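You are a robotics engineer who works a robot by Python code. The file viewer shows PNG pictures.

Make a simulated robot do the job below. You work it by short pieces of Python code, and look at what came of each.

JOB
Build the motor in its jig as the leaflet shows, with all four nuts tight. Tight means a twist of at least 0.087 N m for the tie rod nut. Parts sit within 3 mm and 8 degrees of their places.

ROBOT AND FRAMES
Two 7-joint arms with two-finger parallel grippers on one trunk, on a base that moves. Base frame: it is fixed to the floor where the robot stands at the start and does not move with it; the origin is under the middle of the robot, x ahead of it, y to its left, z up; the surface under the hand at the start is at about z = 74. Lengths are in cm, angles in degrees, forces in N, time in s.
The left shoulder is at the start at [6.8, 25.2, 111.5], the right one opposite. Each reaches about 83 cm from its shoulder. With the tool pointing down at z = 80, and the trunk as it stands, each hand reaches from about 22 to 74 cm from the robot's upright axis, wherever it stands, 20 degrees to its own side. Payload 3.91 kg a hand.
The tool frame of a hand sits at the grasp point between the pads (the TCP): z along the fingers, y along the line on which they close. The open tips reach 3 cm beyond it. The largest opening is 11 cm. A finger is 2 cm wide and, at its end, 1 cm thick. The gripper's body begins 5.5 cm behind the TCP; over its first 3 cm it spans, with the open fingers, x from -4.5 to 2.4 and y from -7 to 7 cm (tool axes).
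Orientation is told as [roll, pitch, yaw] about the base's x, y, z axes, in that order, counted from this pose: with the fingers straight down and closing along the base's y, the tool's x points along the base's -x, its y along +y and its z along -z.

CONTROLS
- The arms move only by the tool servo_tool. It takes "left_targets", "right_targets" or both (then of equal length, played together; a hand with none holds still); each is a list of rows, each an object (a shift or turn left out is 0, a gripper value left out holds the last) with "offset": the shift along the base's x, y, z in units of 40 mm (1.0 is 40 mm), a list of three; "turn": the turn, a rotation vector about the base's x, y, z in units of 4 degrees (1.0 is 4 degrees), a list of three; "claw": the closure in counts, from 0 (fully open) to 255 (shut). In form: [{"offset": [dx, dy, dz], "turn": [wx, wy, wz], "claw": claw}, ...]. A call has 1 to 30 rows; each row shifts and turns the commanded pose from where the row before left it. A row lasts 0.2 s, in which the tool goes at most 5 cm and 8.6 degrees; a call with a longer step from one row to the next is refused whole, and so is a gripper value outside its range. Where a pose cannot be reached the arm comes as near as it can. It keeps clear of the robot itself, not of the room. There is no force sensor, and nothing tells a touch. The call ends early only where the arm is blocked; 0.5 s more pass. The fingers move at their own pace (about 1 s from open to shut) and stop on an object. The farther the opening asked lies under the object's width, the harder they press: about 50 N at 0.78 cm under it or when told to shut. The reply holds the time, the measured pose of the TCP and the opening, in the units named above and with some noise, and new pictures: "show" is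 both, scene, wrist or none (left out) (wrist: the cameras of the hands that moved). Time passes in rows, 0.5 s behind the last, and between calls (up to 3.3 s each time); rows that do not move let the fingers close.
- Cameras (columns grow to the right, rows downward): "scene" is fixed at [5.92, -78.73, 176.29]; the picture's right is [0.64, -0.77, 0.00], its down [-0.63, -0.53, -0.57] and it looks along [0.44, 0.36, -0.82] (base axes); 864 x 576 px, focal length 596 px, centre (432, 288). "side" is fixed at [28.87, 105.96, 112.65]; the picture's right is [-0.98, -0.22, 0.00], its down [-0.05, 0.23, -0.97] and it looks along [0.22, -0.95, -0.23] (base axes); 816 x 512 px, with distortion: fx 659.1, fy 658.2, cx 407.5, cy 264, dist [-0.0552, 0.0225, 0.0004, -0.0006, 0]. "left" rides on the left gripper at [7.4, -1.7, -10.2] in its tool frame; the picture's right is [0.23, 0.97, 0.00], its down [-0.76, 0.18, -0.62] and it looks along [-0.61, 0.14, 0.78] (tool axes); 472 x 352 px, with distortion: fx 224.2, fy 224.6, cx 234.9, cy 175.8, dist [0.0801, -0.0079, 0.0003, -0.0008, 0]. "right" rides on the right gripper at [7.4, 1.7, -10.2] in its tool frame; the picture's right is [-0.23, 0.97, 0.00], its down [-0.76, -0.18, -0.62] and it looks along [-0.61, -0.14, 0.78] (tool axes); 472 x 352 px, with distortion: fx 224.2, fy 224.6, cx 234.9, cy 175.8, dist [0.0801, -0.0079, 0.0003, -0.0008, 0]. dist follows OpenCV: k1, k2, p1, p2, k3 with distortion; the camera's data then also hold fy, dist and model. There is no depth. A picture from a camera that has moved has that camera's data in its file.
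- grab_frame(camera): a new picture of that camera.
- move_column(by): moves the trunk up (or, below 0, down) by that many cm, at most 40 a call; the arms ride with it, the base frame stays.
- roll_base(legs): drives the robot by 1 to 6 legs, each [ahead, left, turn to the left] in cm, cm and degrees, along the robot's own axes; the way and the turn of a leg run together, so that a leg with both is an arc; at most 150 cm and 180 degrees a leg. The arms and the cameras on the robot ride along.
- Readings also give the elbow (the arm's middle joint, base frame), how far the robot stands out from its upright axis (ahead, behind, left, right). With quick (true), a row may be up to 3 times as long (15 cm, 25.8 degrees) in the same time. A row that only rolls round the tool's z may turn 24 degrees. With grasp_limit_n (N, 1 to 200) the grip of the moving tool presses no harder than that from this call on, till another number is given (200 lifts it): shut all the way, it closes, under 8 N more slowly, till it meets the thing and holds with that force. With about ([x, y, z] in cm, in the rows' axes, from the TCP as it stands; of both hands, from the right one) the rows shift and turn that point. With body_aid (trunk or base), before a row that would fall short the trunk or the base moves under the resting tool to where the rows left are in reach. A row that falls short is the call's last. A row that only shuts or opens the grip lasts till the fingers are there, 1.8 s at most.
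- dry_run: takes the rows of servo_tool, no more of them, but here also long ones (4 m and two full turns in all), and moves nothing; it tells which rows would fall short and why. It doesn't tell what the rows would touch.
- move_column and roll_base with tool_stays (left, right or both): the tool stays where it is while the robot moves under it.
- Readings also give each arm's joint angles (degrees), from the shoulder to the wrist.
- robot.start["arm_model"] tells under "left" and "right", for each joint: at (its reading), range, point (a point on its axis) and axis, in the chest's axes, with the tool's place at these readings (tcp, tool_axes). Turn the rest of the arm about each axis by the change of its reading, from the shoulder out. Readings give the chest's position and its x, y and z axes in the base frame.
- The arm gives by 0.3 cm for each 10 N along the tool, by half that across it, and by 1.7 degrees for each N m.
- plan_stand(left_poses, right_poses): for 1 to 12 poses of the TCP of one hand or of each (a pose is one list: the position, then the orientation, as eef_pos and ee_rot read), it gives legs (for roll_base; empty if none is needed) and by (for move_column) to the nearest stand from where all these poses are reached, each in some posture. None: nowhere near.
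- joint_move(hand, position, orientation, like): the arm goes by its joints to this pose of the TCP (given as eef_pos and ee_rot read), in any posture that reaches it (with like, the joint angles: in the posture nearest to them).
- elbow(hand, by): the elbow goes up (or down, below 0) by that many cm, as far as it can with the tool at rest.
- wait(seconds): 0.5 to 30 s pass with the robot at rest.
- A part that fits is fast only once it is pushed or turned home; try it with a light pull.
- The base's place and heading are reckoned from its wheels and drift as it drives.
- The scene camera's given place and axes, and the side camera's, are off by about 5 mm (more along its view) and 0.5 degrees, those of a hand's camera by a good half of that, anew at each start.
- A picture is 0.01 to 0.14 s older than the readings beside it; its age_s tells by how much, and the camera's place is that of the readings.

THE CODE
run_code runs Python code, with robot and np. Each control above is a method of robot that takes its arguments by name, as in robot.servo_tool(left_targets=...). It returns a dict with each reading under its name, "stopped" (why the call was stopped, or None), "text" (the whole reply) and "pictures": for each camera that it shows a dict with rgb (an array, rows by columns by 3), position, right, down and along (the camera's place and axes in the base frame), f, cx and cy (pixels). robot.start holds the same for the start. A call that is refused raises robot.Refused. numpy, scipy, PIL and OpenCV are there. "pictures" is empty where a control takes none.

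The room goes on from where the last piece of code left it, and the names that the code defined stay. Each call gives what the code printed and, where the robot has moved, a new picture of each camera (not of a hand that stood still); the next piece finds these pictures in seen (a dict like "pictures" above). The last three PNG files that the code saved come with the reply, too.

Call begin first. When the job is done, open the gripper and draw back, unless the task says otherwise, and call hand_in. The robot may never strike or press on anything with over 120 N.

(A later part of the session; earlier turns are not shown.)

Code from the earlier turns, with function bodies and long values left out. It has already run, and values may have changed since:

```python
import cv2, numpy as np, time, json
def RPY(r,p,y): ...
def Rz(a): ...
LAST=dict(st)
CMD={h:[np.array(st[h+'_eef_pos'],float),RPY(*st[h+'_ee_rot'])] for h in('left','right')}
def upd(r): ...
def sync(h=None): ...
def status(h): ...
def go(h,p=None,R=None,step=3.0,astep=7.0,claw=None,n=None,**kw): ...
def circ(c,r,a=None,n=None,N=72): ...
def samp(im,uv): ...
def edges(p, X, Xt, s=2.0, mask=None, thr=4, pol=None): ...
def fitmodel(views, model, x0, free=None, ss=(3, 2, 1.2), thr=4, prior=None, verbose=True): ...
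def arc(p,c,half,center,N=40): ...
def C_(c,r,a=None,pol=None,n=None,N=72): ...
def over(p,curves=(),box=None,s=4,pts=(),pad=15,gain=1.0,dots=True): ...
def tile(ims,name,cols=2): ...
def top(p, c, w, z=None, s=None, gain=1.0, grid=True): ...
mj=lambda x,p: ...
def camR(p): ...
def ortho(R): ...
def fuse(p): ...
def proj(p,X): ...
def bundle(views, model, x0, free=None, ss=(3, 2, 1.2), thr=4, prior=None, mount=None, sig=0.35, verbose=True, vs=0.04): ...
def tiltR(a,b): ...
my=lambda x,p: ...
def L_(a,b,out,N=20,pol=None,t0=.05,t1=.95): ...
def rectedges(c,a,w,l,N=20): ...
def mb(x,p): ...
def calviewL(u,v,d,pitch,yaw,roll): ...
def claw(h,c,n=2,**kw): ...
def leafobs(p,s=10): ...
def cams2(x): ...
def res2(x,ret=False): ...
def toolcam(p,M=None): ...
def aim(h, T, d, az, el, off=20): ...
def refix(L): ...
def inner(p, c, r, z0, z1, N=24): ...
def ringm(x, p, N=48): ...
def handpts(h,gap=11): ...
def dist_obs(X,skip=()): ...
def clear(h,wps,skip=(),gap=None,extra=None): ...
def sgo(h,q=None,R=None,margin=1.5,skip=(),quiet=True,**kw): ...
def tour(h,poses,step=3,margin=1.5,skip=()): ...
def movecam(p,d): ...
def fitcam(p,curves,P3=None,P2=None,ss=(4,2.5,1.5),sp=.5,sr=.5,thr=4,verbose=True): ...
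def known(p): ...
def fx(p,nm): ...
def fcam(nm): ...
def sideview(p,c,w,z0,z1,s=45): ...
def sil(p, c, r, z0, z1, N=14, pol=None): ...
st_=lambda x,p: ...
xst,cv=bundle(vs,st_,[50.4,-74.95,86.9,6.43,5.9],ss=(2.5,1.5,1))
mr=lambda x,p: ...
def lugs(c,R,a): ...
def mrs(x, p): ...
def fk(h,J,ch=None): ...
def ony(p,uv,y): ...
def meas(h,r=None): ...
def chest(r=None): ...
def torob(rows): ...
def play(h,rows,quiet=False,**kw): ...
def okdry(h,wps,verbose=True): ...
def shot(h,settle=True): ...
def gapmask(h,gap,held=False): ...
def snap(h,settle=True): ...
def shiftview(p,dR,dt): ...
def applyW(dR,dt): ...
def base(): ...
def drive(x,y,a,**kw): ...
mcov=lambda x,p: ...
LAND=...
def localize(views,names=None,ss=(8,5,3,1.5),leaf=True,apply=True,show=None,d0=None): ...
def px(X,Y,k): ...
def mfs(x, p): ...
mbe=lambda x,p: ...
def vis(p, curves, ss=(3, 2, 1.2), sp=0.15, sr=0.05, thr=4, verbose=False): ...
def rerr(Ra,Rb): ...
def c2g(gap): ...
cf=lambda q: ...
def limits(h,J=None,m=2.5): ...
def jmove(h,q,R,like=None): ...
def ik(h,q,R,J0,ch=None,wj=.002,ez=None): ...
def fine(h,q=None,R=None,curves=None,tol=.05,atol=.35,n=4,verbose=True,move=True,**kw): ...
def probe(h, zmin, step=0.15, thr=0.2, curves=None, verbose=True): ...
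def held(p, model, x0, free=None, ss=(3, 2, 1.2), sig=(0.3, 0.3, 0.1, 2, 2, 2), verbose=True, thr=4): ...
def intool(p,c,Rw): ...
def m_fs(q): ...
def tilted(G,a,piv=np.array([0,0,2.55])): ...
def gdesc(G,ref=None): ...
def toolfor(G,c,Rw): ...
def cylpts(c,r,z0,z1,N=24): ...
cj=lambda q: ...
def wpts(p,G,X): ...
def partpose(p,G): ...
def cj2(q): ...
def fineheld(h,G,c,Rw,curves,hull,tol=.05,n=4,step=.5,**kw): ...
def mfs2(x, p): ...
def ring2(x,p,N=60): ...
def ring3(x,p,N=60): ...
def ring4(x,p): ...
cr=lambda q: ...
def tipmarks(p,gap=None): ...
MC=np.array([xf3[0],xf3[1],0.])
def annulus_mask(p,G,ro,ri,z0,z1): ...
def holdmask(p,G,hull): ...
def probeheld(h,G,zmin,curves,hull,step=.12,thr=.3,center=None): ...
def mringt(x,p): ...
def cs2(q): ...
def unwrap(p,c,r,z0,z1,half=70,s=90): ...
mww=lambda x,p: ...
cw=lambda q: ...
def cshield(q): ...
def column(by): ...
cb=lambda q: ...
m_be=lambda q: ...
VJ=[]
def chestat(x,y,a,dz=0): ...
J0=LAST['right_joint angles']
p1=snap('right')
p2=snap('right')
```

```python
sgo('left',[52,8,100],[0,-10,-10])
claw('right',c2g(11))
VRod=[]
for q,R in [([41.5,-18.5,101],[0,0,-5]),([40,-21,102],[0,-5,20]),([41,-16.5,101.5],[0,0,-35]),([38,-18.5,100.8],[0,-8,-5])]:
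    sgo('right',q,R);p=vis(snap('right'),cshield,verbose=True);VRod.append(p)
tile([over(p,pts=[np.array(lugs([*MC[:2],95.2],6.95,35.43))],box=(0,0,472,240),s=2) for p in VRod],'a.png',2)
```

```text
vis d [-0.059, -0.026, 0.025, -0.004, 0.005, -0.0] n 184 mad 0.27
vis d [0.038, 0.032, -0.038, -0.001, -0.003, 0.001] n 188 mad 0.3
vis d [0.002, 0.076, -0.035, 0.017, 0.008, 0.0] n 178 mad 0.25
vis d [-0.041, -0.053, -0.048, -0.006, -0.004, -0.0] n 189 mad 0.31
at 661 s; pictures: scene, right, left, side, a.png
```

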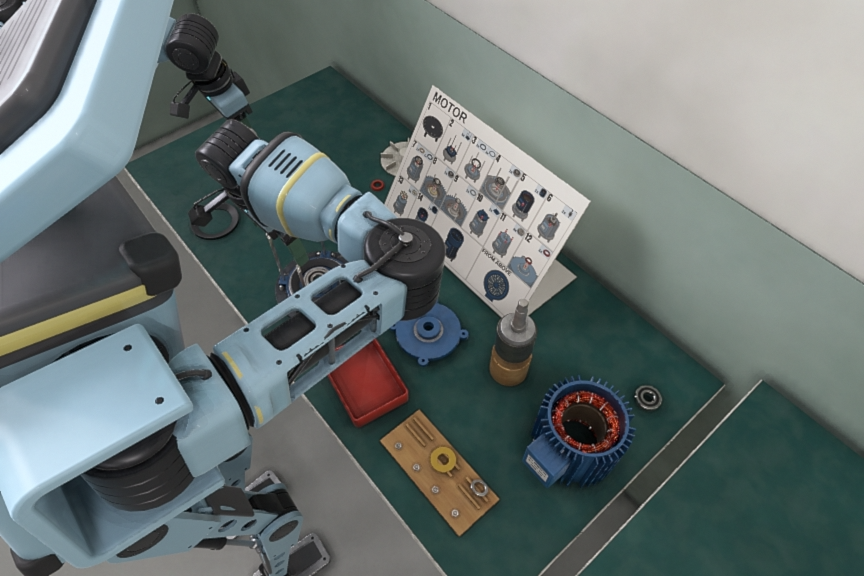

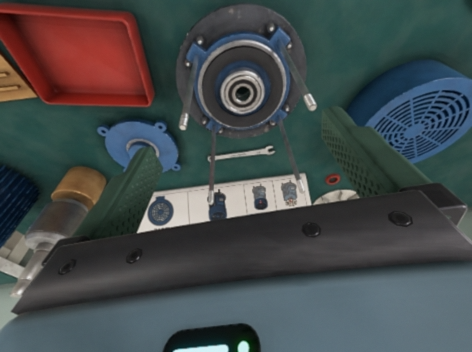

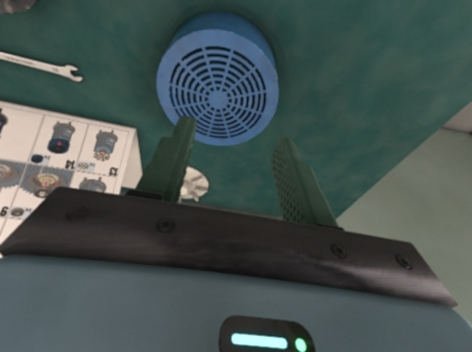

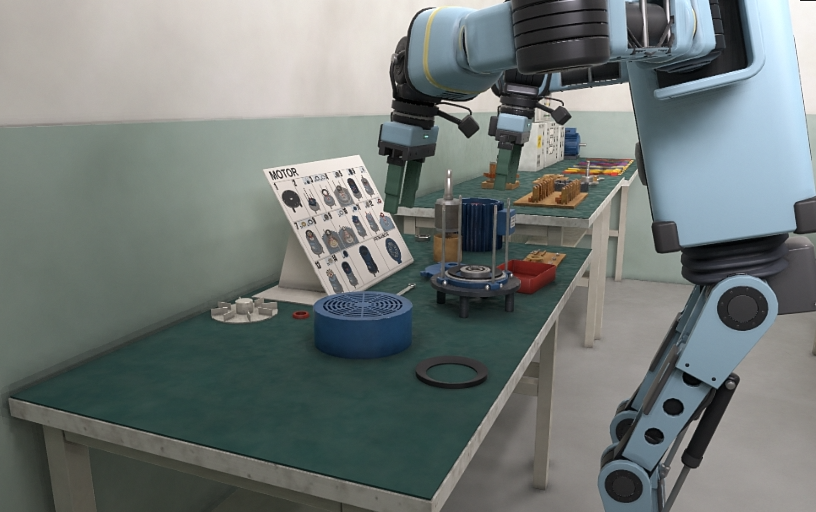

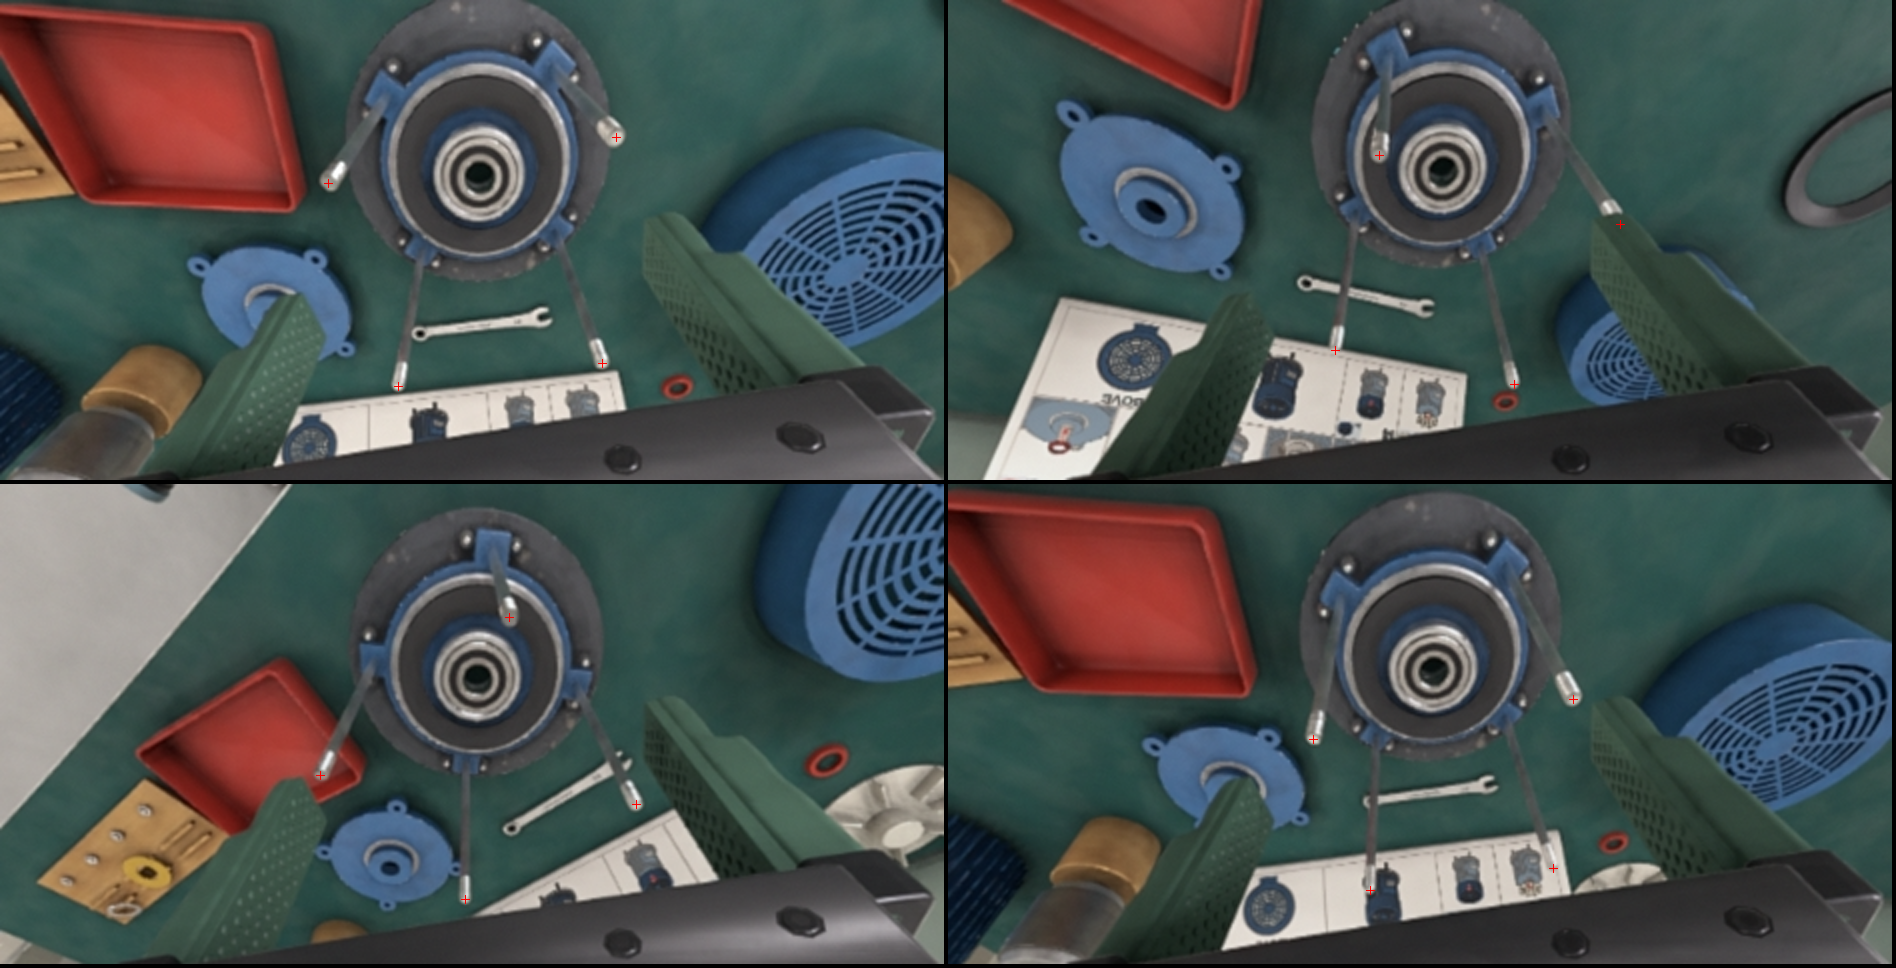

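```python
def mrod(x,p):
    # cx,cy,R,ang,ztop,r
    o=[]
    for l in lugs([x[0],x[1],x[4]],x[2],x[3]):
        o+=sil(p,l,x[5],x[4]-1.4,x[4]-.1,8,pol=[-.6,-.6,-.6])+[C_(l,x[5],arc(p,l,60,180,8),pol=[-.6,-.6,-.6])]
    return o
xrod,_=bundle(VRod+[vis(p,cshield) for p in VJ],mrod,[*MC[:2],6.95,35.43,95.2,.3],ss=(3,2,1.2),thr=10)
claw('right',c2g(3.0))
sgo('right',[42,-45,103],[0,0,-5])
VS2=[]
for q,R in [([48,-70,101],[0,0,-5]),([50.2,-74.8,98],[0,0,-40]),([50.2,-74.8,95],[0,0,15]),([50.2,-74.8,92],[0,0,-8])]:
    sgo('right',q,R);VS2.append(snap('right'))
status('right')
xs2,VS2=bundle(VS2,st_,xst)
tile([over(p,st_(xs2,p),box=(0,0,472,240),s=2) for p in VS2],'a.png',2)
```

```text
fit [43.448, -18.595, 6.934, 35.318, 95.228, 0.3] 
 sd [0.033, 0.016, 0.021, 0.026, 0.046, 0.002] n [96, 69, 87, 75, 48, 48, 42] mad px 0.229 view corr [0.043, 0.059, 0.034, 0.008, 0.006, 0.027]
right pos [ 50.34 -74.88  91.95] rpy [ 0.2  0.3 -8.3] gap 3.05 err [ 0.14 -0.08 -0.05] [ 0.24  0.27 -0.17] J [88.2, 52.7, -86.2, 67.5, 84.8, -78.6, 12.4] t 673.1
fit [50.142, -74.679, 86.96, 6.437, 5.9] 
 sd [0.037, 0.026, 0.089, 0.028, 0.026] n [133, 134, 128, 125] mad px 0.215 view corr [0.031, 0.01, 0.017, 0.004, 0.004, 0.0]
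at 673 s; pictures: scene, right, side, a.png
```

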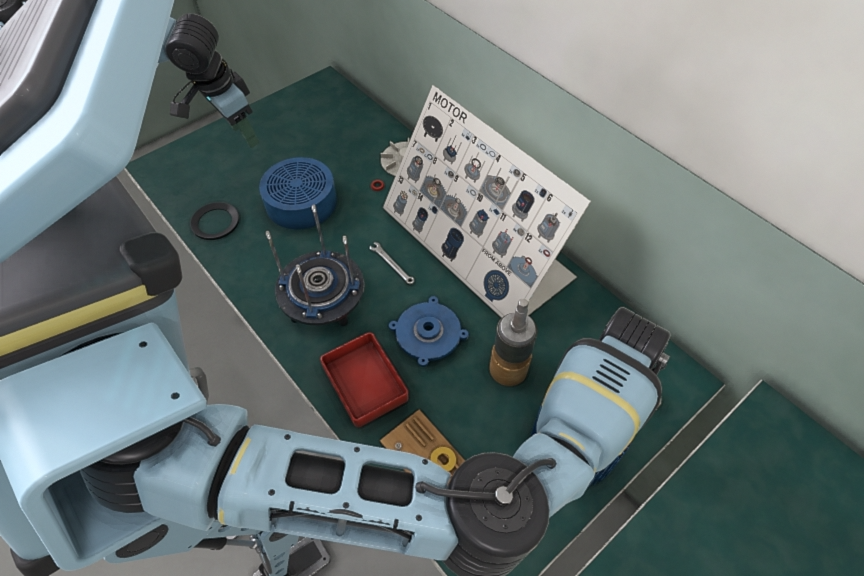

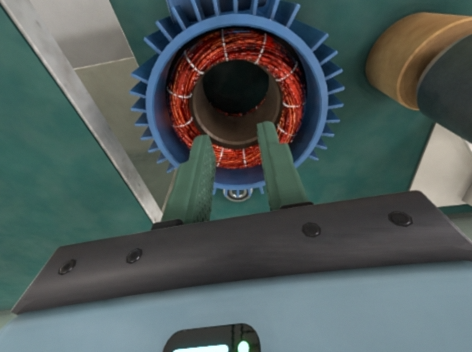

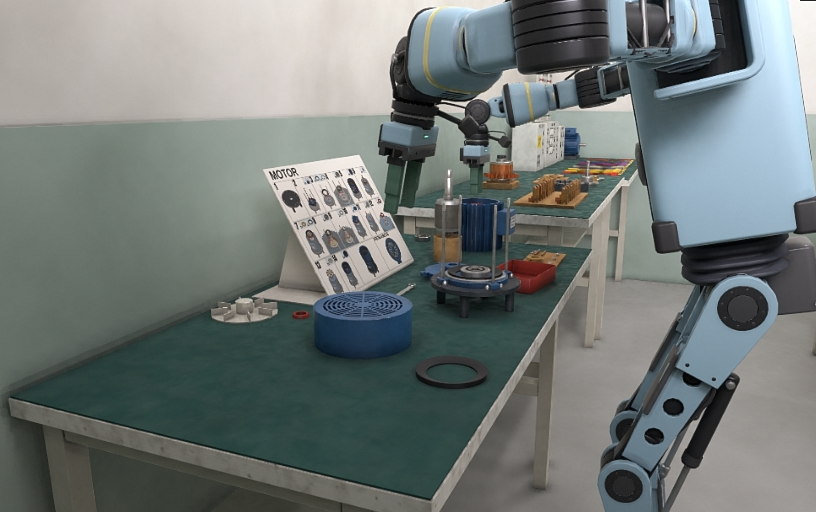

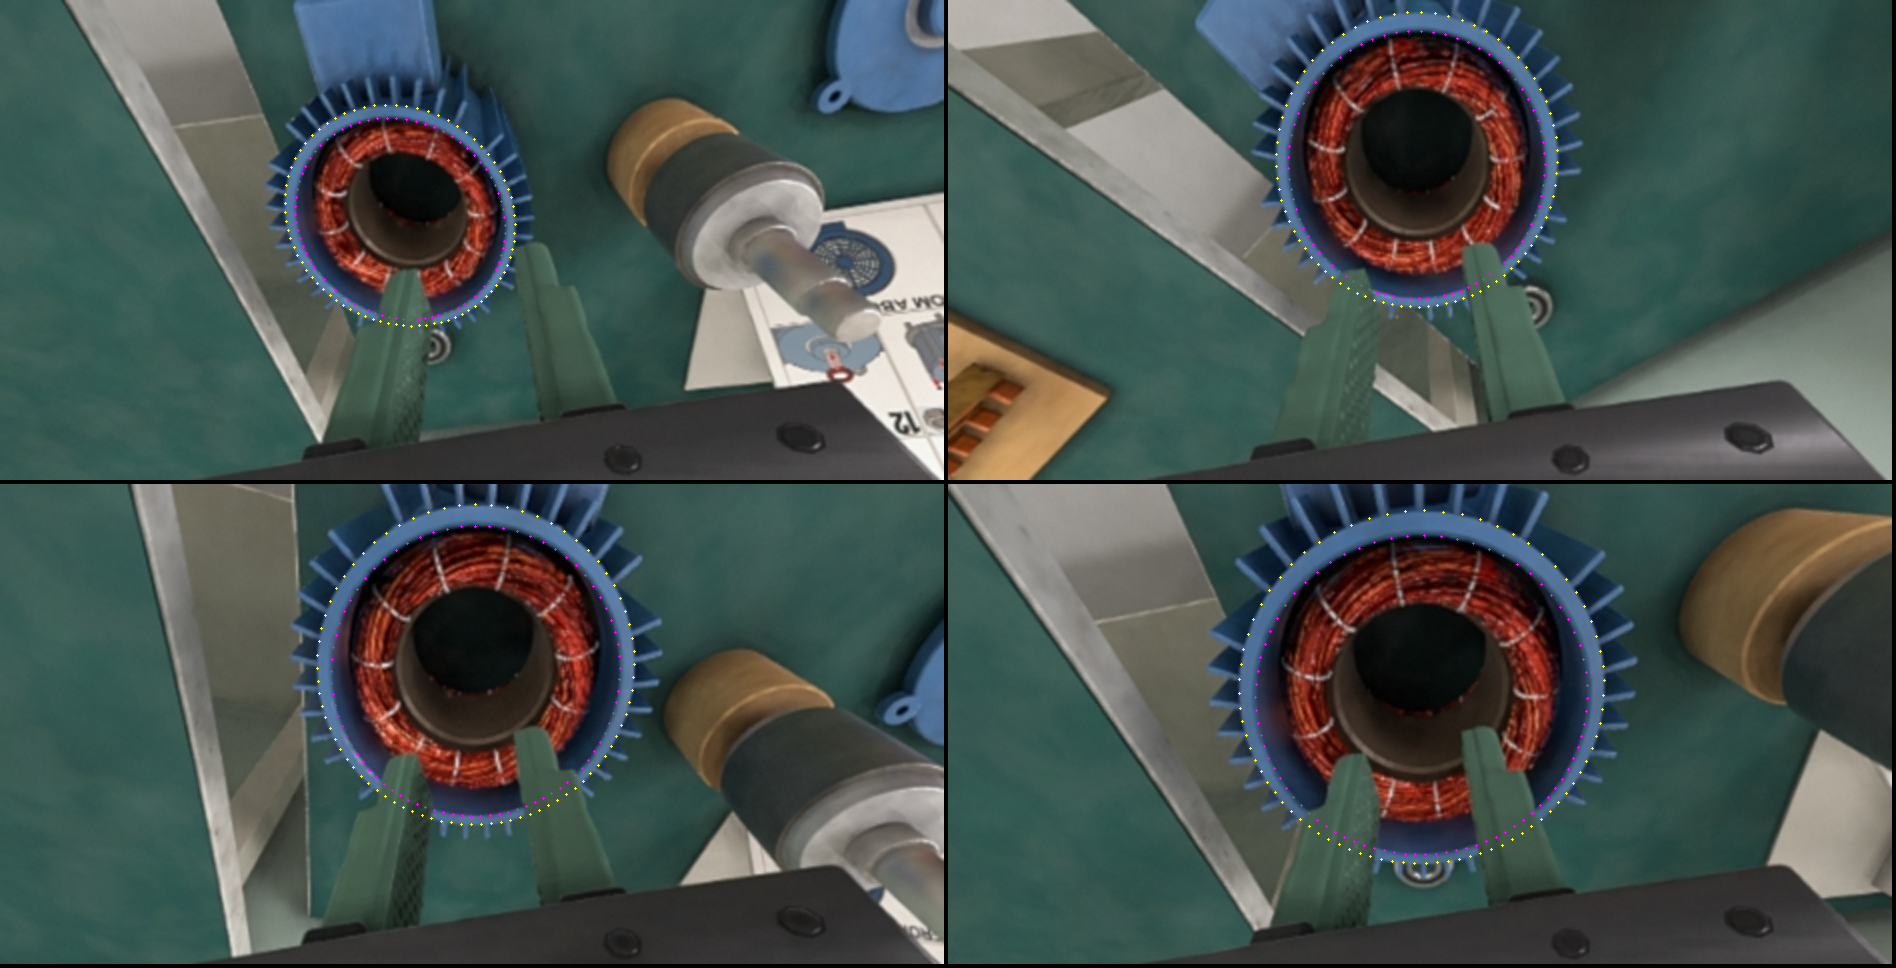

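```python
import matplotlib;matplotlib.use('Agg');import matplotlib.pyplot as plt
fig,ax=plt.subplots(4,1,figsize=(16,9))
A=np.arange(60,300,.25)
for a,p in zip(ax,VS2):
    for z in (86.7,):
        v=samp(p['rgb'].astype(np.float32),proj(p,circ([*xs2[:2],z],7.05,A)).reshape(-1,1,2))[:,0].mean(1);a.plot(A,v)
    a.set_xticks(np.arange(60,300,9));a.grid()
plt.tight_layout();plt.savefig('a.png',dpi=100);plt.close()
tile([top(VS2[3],[*xs2[:2],86.7],17,s=50,gain=1.3),top(VS2[2],[*xs2[:2],83],10,s=85,gain=1.5)],'b.png',2)
```

```text
Traceback (most recent call last):
  File "code89", line 1, in <module>
    import matplotlib;matplotlib.use('Agg');import matplotlib.pyplot as plt
    ^^^^^^^^^^^^^^^^^
ModuleNotFoundError: No module named 'matplotlib'
at 673 s; pictures: none, as the robot has not moved
```

```python
from scipy.signal import find_peaks
A=np.arange(60,300,.2)
for p in VS2:
    v=samp(p['rgb'].astype(np.float32),proj(p,circ([*xs2[:2],86.7],7.05,A)).reshape(-1,1,2))[:,0].mean(1)
    k,_=find_peaks(v,prominence=12);print(np.round(A[k],1).tolist())
tile([top(VS2[3],[*xs2[:2],86.7],17,s=50,gain=1.3),top(VS2[2],[*xs2[:2],83],10,s=85,gain=1.5)],'b.png',2)
```

```text
[69.6, 78.6, 87.8, 96.6, 105.8, 114.8, 132.6, 142.0, 150.8, 160.0, 169.2, 178.0, 187.0, 196.2, 205.2, 223.4, 232.8, 241.6, 250.6, 259.2, 268.4, 277.2, 286.6, 295.4]
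[60.8, 69.6, 78.8, 87.8, 96.8, 105.8, 115.2, 125.0, 132.6, 142.0, 151.0, 160.0, 169.0, 177.8, 187.0, 196.0, 205.2, 214.6, 223.0, 232.0, 241.2, 250.2, 259.2, 294.8]
[60.8, 69.8, 78.8, 87.8, 96.8, 105.8, 114.8, 132.8, 141.8, 150.8, 159.6, 168.6, 177.6, 186.4, 195.8, 204.8, 223.0, 232.0, 241.2, 250.2, 259.0, 268.2, 277.2, 286.2, 295.2]
[60.6, 69.8, 78.4, 87.4, 96.4, 105.6, 114.6, 132.6, 141.6, 150.8, 159.6, 168.6, 177.4, 186.8, 195.8, 204.6, 223.0, 232.2, 241.0, 250.0, 259.2, 268.0, 277.2, 286.2, 289.4]
at 673 s; pictures: b.png
```

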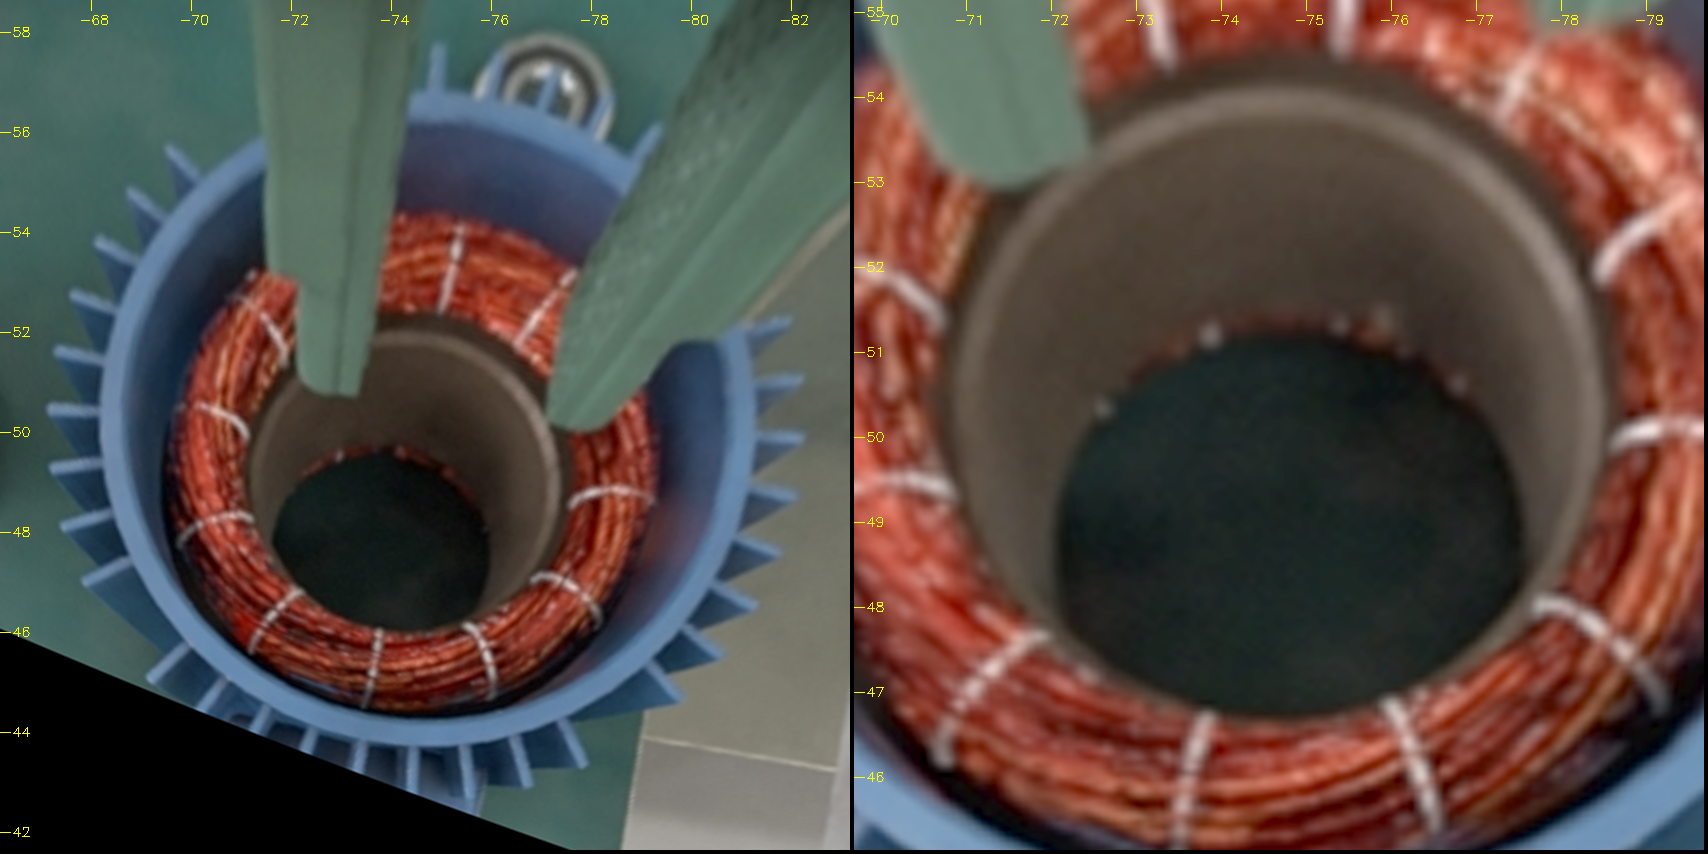

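```python
xst=xs2.copy();AST=168.85
cst=lambda q:[C_(xst[:3],xst[3],N=120),C_(xst[:3],xst[4],N=120)]
claw('right',c2g(2.0))
RS=RPY(0,0,-11.05)
p=fine('right',[*xst[:2],88],RS,curves=cst)
p=fine('right',[*xst[:2],84],RS,curves=cst,step=1)
p=fine('right',[*xst[:2],82.35],RS,curves=cst,step=.5)
pS0=p
tile([over(p,cst(p),box=(0,0,472,260),s=3)],'a.png',1)
```

```text
fine right [ 50.14 -74.68  88.  ] err [0.01, -0.062, -0.026] [ 0.05  0.05 -0.24] it 4 mad 0.32 n 168 [84.0, 50.9, -86.1, 64.7, 83.6, -74.4, 14.9] [20.63, -73.79, 115.71]
fine right [ 50.14 -74.68  84.  ] err [0.02, 0.033, -0.076] [0.15 0.05 0.32] it 0 mad 0.41 n 106 [80.0, 48.0, -85.8, 59.7, 83.0, -70.4, 12.4] [20.93, -72.63, 113.55]
fine right [ 50.14 -74.68  82.35] err [-0.067, 0.022, -0.091] [0.1  0.07 0.35] it 4 mad 0.35 n 70 [79.5, 46.7, -87.9, 57.2, 84.3, -68.0, 11.4] [21.6, -71.95, 113.11]
at 687 s; pictures: scene, right, side, a.png
```

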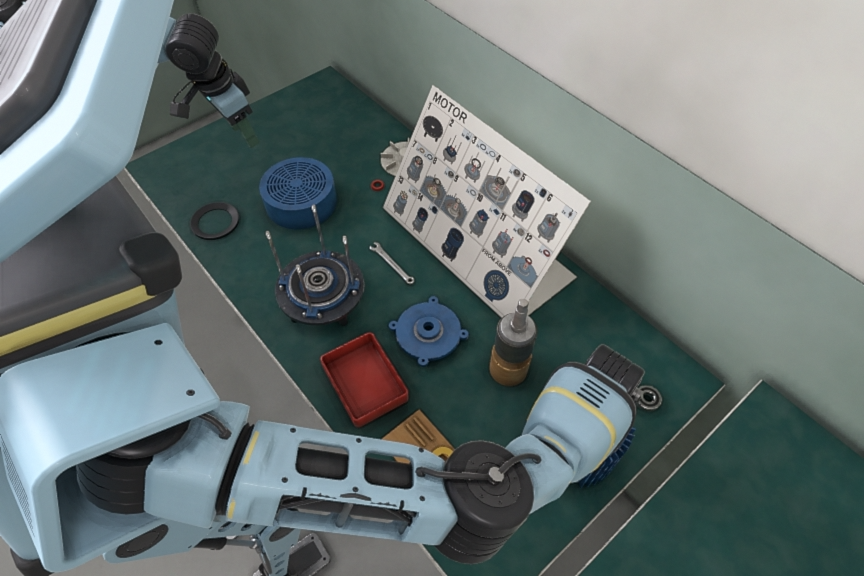

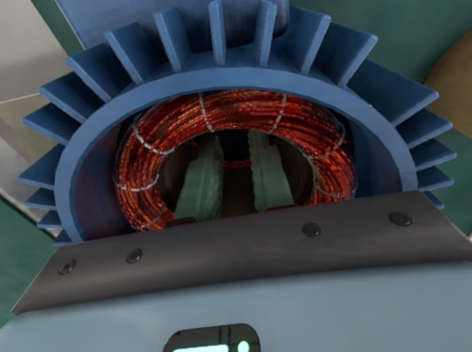

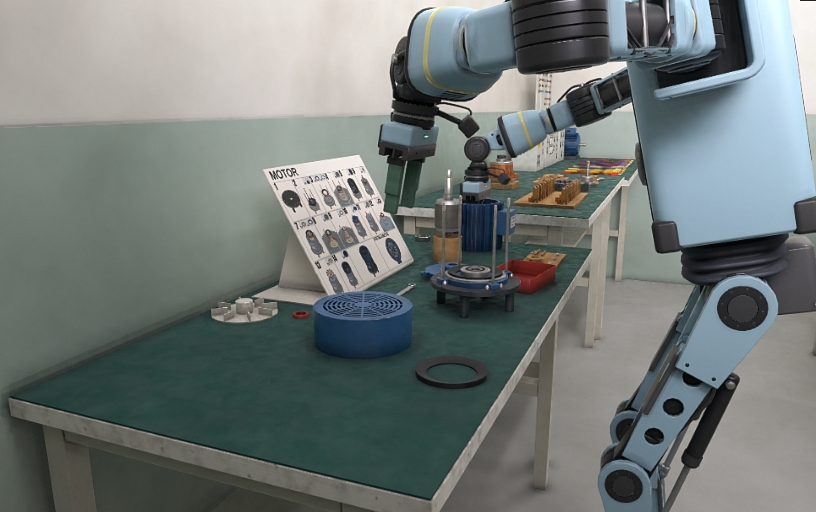

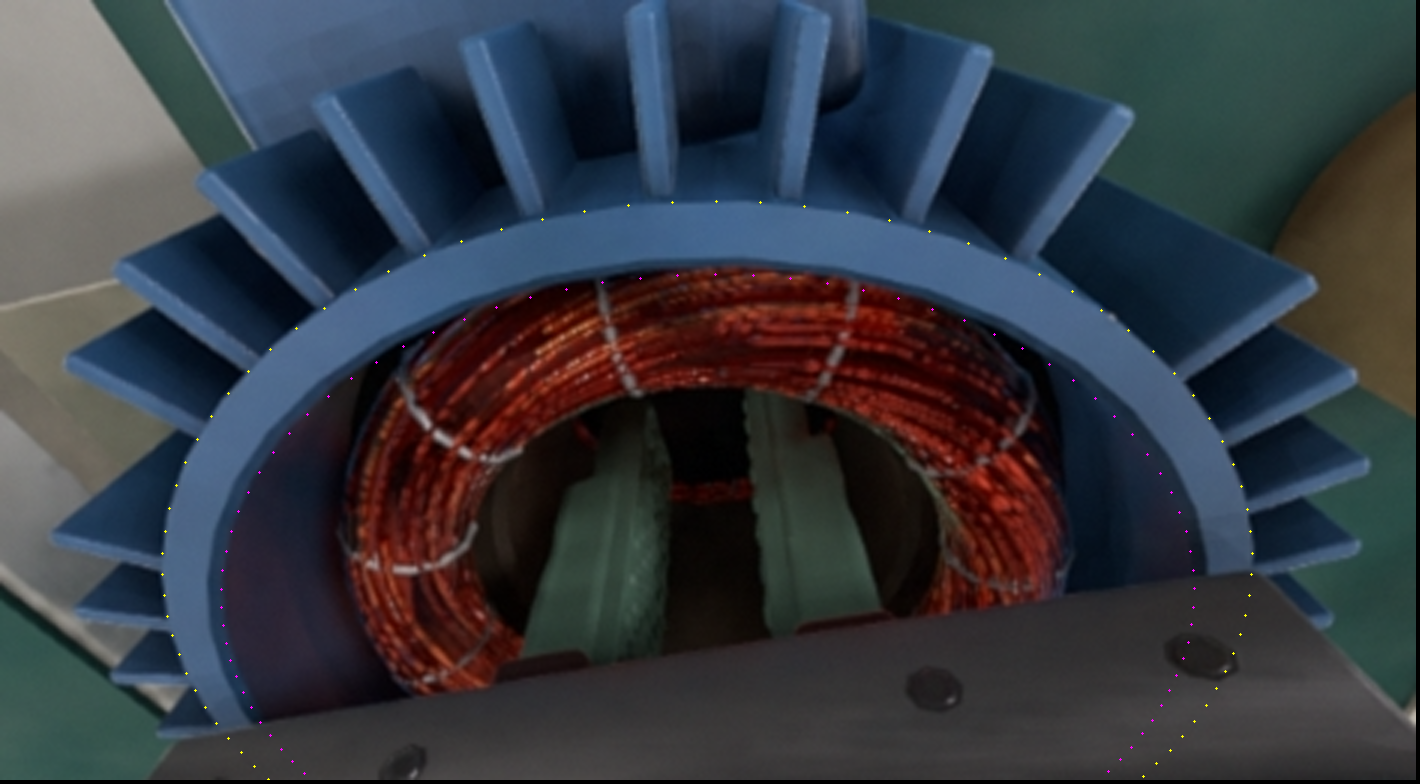

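```python
print(claw('right',c2g(3.2)));print(claw('right',c2g(6.0),n=4,grasp_limit_n=15));status('right')
print(claw('right',0,n=4,grasp_limit_n=200));status('right')
pS1=snap('right')
def mfin(x,p):
    # x,y,ztop,Ro,Ri,az,zfin,Rfin,halfthick
    o=[C_(x[:3],x[3],N=180),C_(x[:3],x[4],N=180,pol=[.6,.6,.6])]
    for k in range(-10,11):
        if abs(k)==5: continue
        a=np.radians(x[5]+9*k);u=np.array([np.cos(a),np.sin(a),0]);v=np.array([-u[1],u[0],0]);c=np.array([x[0],x[1],x[6]])
        for sg in(-1,1): o.append(L_(c+6.6*u+sg*x[8]*v,c+(x[7]-.1)*u+sg*x[8]*v,sg*v,5,pol=[-.6,-.6,-.6]))
        o.append(L_(c+x[7]*u-x[8]*v,c+x[7]*u+x[8]*v,u,3,pol=[-.6,-.6,-.6],t0=.3,t1=.7))
    return o
xfin,VV=bundle(VS2[1:]+[pS0,pS1],mfin,[*xst[:4],6.0,AST,86.7,7.58,.09],ss=(3,2,1.2))
tile([over(VV[-1],mfin(xfin,VV[-1]),box=(0,0,472,260),s=3)],'a.png',1)
```

```text
3.23
3.73
right pos [ 50.02 -74.74  82.38] rpy [  0.1   0.1 -11.2] gap 3.73 err [-0.08 -0.08  0.09] [ 0.12  0.08 -0.18] J [79.5, 46.6, -87.9, 57.0, 84.4, -68.0, 11.6] t 693.5
3.73
right pos [ 50.02 -74.74  82.38] rpy [  0.1   0.1 -11.2] gap 3.73 err [-0.08 -0.08  0.09] [ 0.12  0.08 -0.18] J [79.5, 46.6, -87.9, 57.0, 84.4, -68.0, 11.6] t 699.9
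fit [50.078, -74.67, 87.077, 6.398, 5.866, 168.896, 86.866, 7.499, 0.106] 
 sd [0.025, 0.019, 0.039, 0.017, 0.015, 0.021, 0.039, 0.02, 0.001] n [496, 479, 478, 291, 154] mad px 0.21 view corr [0.044, 0.032, 0.02, 0.018, 0.021, 0.037]
at 701 s; pictures: scene, right, side, a.png
```

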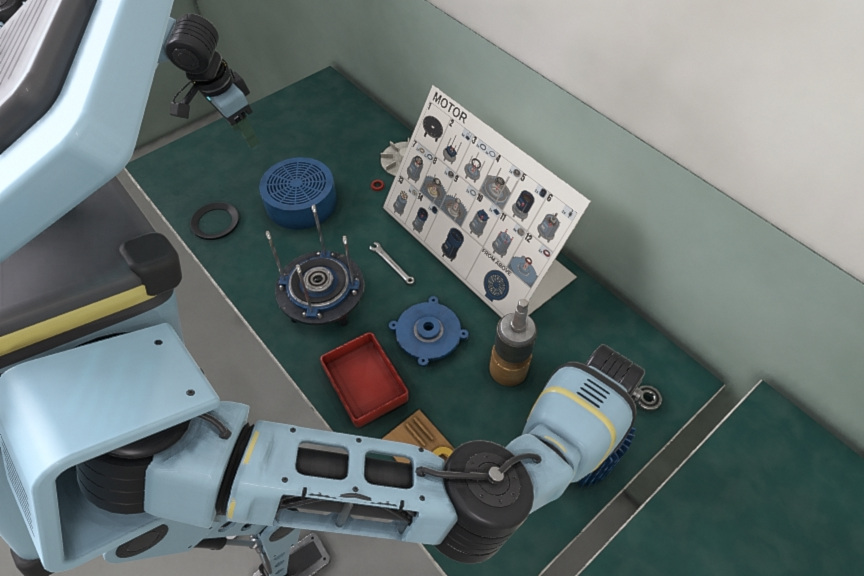

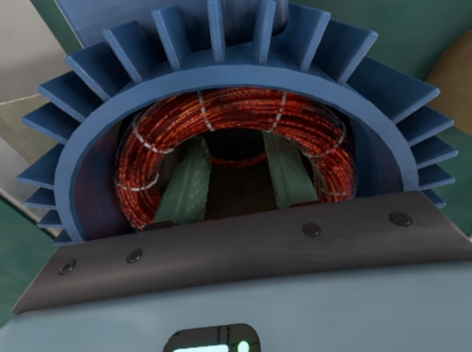

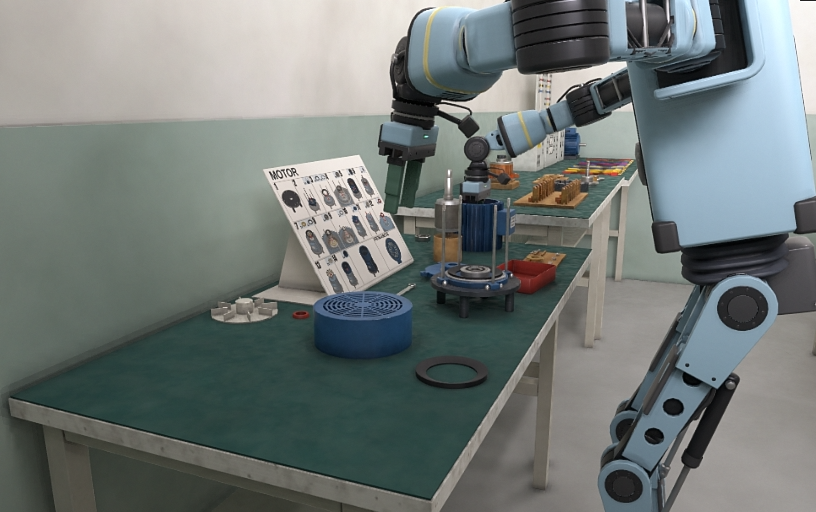

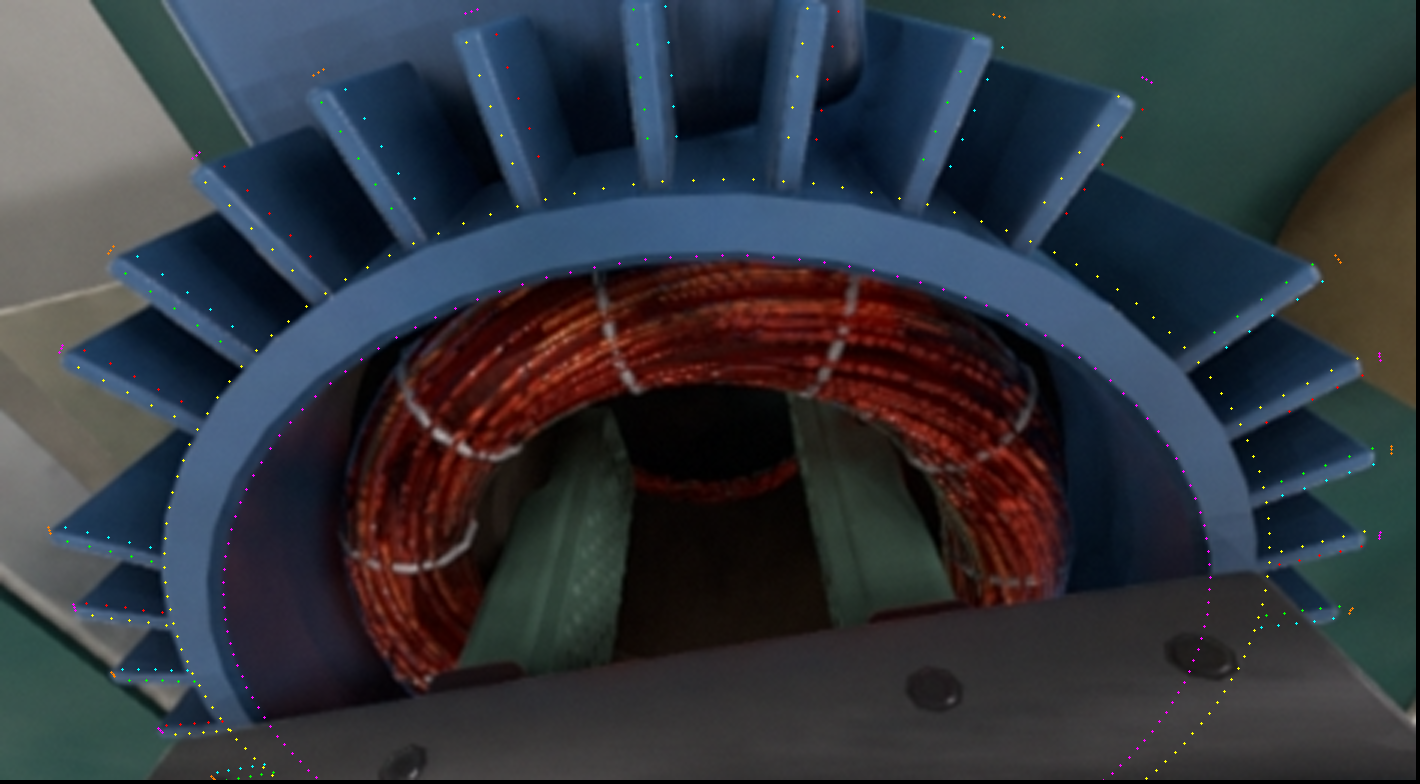

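```python
def mfin(x,p):
    # x,y,ztop,Ro,Ri,az,zfin,Rfin,halfthick
    o=[C_(x[:3],x[3],N=180,pol=[-.6,-.6,-.6])]
    for k in range(-10,11):
        if abs(k)==5: continue
        a=np.radians(x[5]+9*k);u=np.array([np.cos(a),np.sin(a),0]);v=np.array([-u[1],u[0],0]);c=np.array([x[0],x[1],x[6]])
        for sg in(-1,1): o.append(L_(c+6.6*u+sg*x[8]*v,c+(x[7]-.1)*u+sg*x[8]*v,sg*v,5,pol=[-.6,-.6,-.6]))
        o.append(L_(c+x[7]*u-x[8]*v,c+x[7]*u+x[8]*v,u,3,pol=[-.6,-.6,-.6],t0=.3,t1=.7))
    return o
MST=lambda q:mfin([0,0,13,6.41,6,0,12.8,7.5,.105],q)
G0=intool(pS0,[*xst[:2],74.0],Rz(AST))
for p in (pS0,pS1):
    G,q=held(p,MST,G0,ss=(8,6,4,2,1.2),sig=(.3,.3,.3,.3,.3,1));gdesc(G)
Gs=G;tile([over(q,MST(q),box=(0,0,472,260),s=3)],'a.png',1)
z0=meas('right')[0][2]
for i in range(4):
    go('right',CMD['right'][0]+[0,0,.5],step=.25,quiet=True);status('right')
    p=snap('right');G,q=held(p,MST,Gs,ss=(4,2,1.2),sig=(.3,.3,.3,1,1,1))
```

```text
held t [-0.008, -0.007, 8.292] rot vs nominal [-0.03 -0.14  0.11] n 261 mad 0.35
  t [-0.008, -0.007, 8.292] axis in tool [-0.06, 0.05] lug az 0.34
held t [0.025, 0.016, 8.293] rot vs nominal [-0.02 -0.1   0.42] n 255 mad 0.35
  t [0.025, 0.016, 8.293] axis in tool [-0.01, 0.06] lug az 0.03
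right pos [ 50.02 -74.74  82.38] rpy [  0.1   0.1 -11.2] gap 3.73 err [-0.08 -0.08 -0.41] [ 0.12  0.08 -0.18] J [79.5, 46.9, -87.8, 57.6, 84.2, -68.0, 11.9] t 704.1
held t [0.026, 0.014, 8.293] rot vs nominal [ 0.01 -0.    0.  ] n 254 mad 0.33
right pos [ 50.02 -74.74  82.38] rpy [  0.1   0.1 -11.2] gap 3.73 err [-0.08 -0.08 -0.91] [ 0.12  0.08 -0.18] J [79.5, 47.1, -87.8, 58.0, 84.0, -68.1, 12.2] t 707.4
held t [0.019, 0.012, 8.293] rot vs nominal [ 0.01  0.03 -0.01] n 254 mad 0.33
right pos [ 49.94 -74.7   82.39] rpy [  0.2   0.3 -11. ] gap 3.73 err [-0.16 -0.04 -1.4 ] [0.25 0.26 0.02] J [79.5, 47.4, -87.7, 58.7, 83.8, -68.2, 12.4] t 710.6
held t [0.01, 0.016, 8.301] rot vs nominal [-0.    0.11 -0.01] n 256 mad 0.36
right pos [ 49.81 -74.86  82.59] rpy [  0.1   0.  -11.2] gap 3.73 err [-0.28 -0.2  -1.7 ] [ 0.1  -0.02 -0.18] J [79.5, 48.0, -87.4, 59.6, 83.5, -68.4, 12.8] t 714.1
held t [-0.06, 0.012, 8.306] rot vs nominal [ 0.01  0.55 -0.01] n 251 mad 0.33
at 715 s; pictures: scene, side, a.png
```

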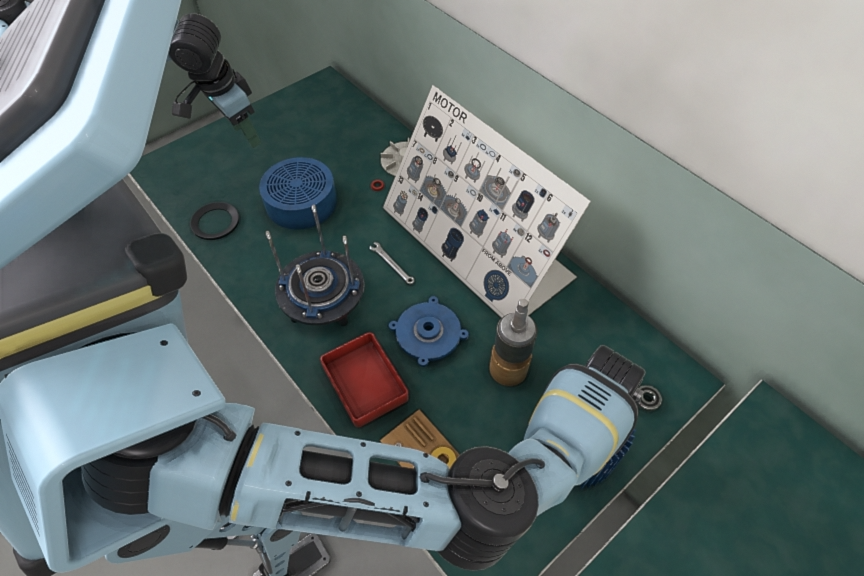

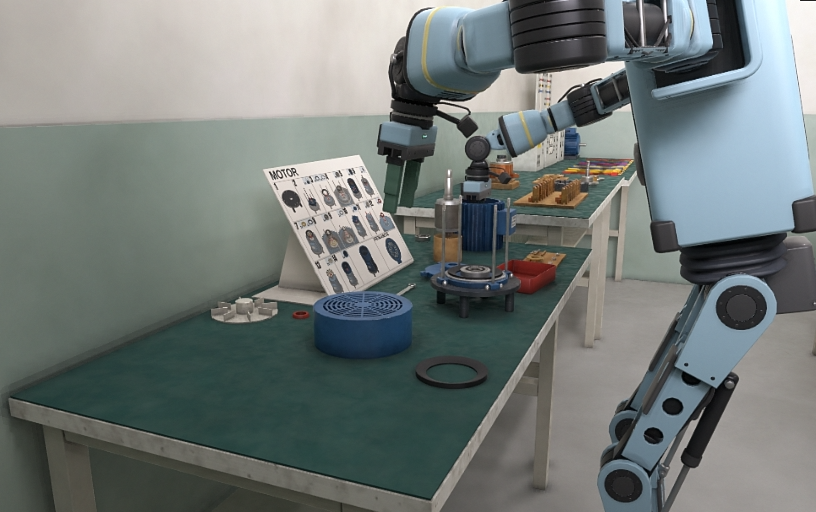

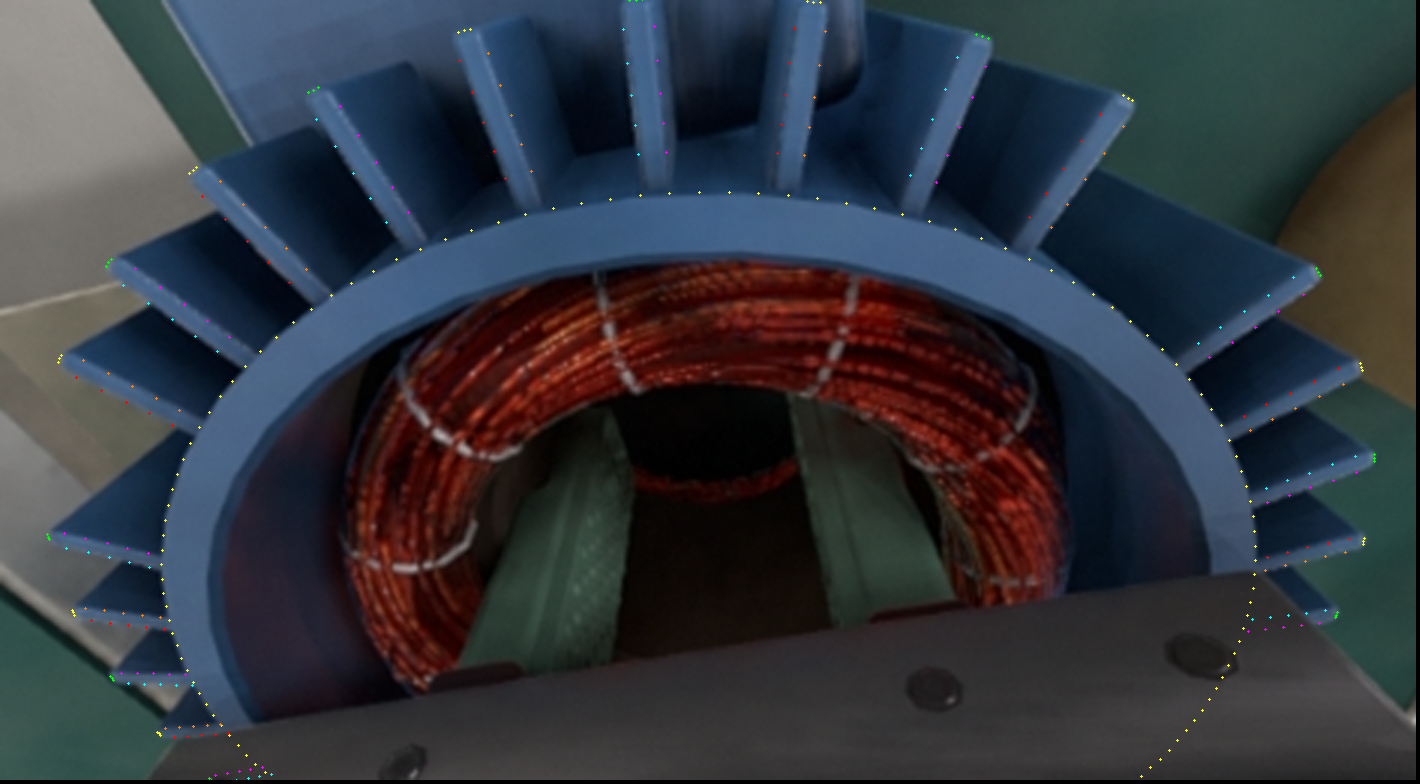

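```python
go('right',CMD['right'][0]+[0,0,.8],step=.25,quiet=True);status('right')
for i in range(3):
    p=snap('right');G,q=held(p,MST,Gs,ss=(4,2,1.2),sig=(1,1,.3,3,3,1));print(LAST['t'])
    upd(robot.wait(seconds=2))
status('right')
f=fcam('side');tile([over(f,[],box=(430,150,540,270),s=7)],'a.png',1)
```

```text
right pos [ 49.85 -75.03  83.17] rpy [  0.2  -0.1 -11.2] gap 3.73 err [-0.24 -0.37 -1.92] [ 0.18 -0.14 -0.18] J [79.6, 48.6, -86.5, 60.6, 83.0, -69.1, 13.3] t 719.1
held t [-0.091, 0.02, 8.317] rot vs nominal [-0.02  0.75  0.  ] n 249 mad 0.32
719.7
held t [-0.119, 0.016, 8.321] rot vs nominal [-0.01  0.92  0.01] n 254 mad 0.33
723.5
held t [-0.136, 0.018, 8.328] rot vs nominal [-0.01  1.05  0.01] n 257 mad 0.33
727.3
right pos [ 49.91 -74.94  83.13] rpy [  0.2   0.1 -11. ] gap 3.73 err [-0.18 -0.28 -1.96] [0.22 0.06 0.02] J [80.1, 48.5, -87.5, 60.4, 83.7, -69.0, 12.9] t 730.5
at 731 s; pictures: scene, right, side, a.png
```

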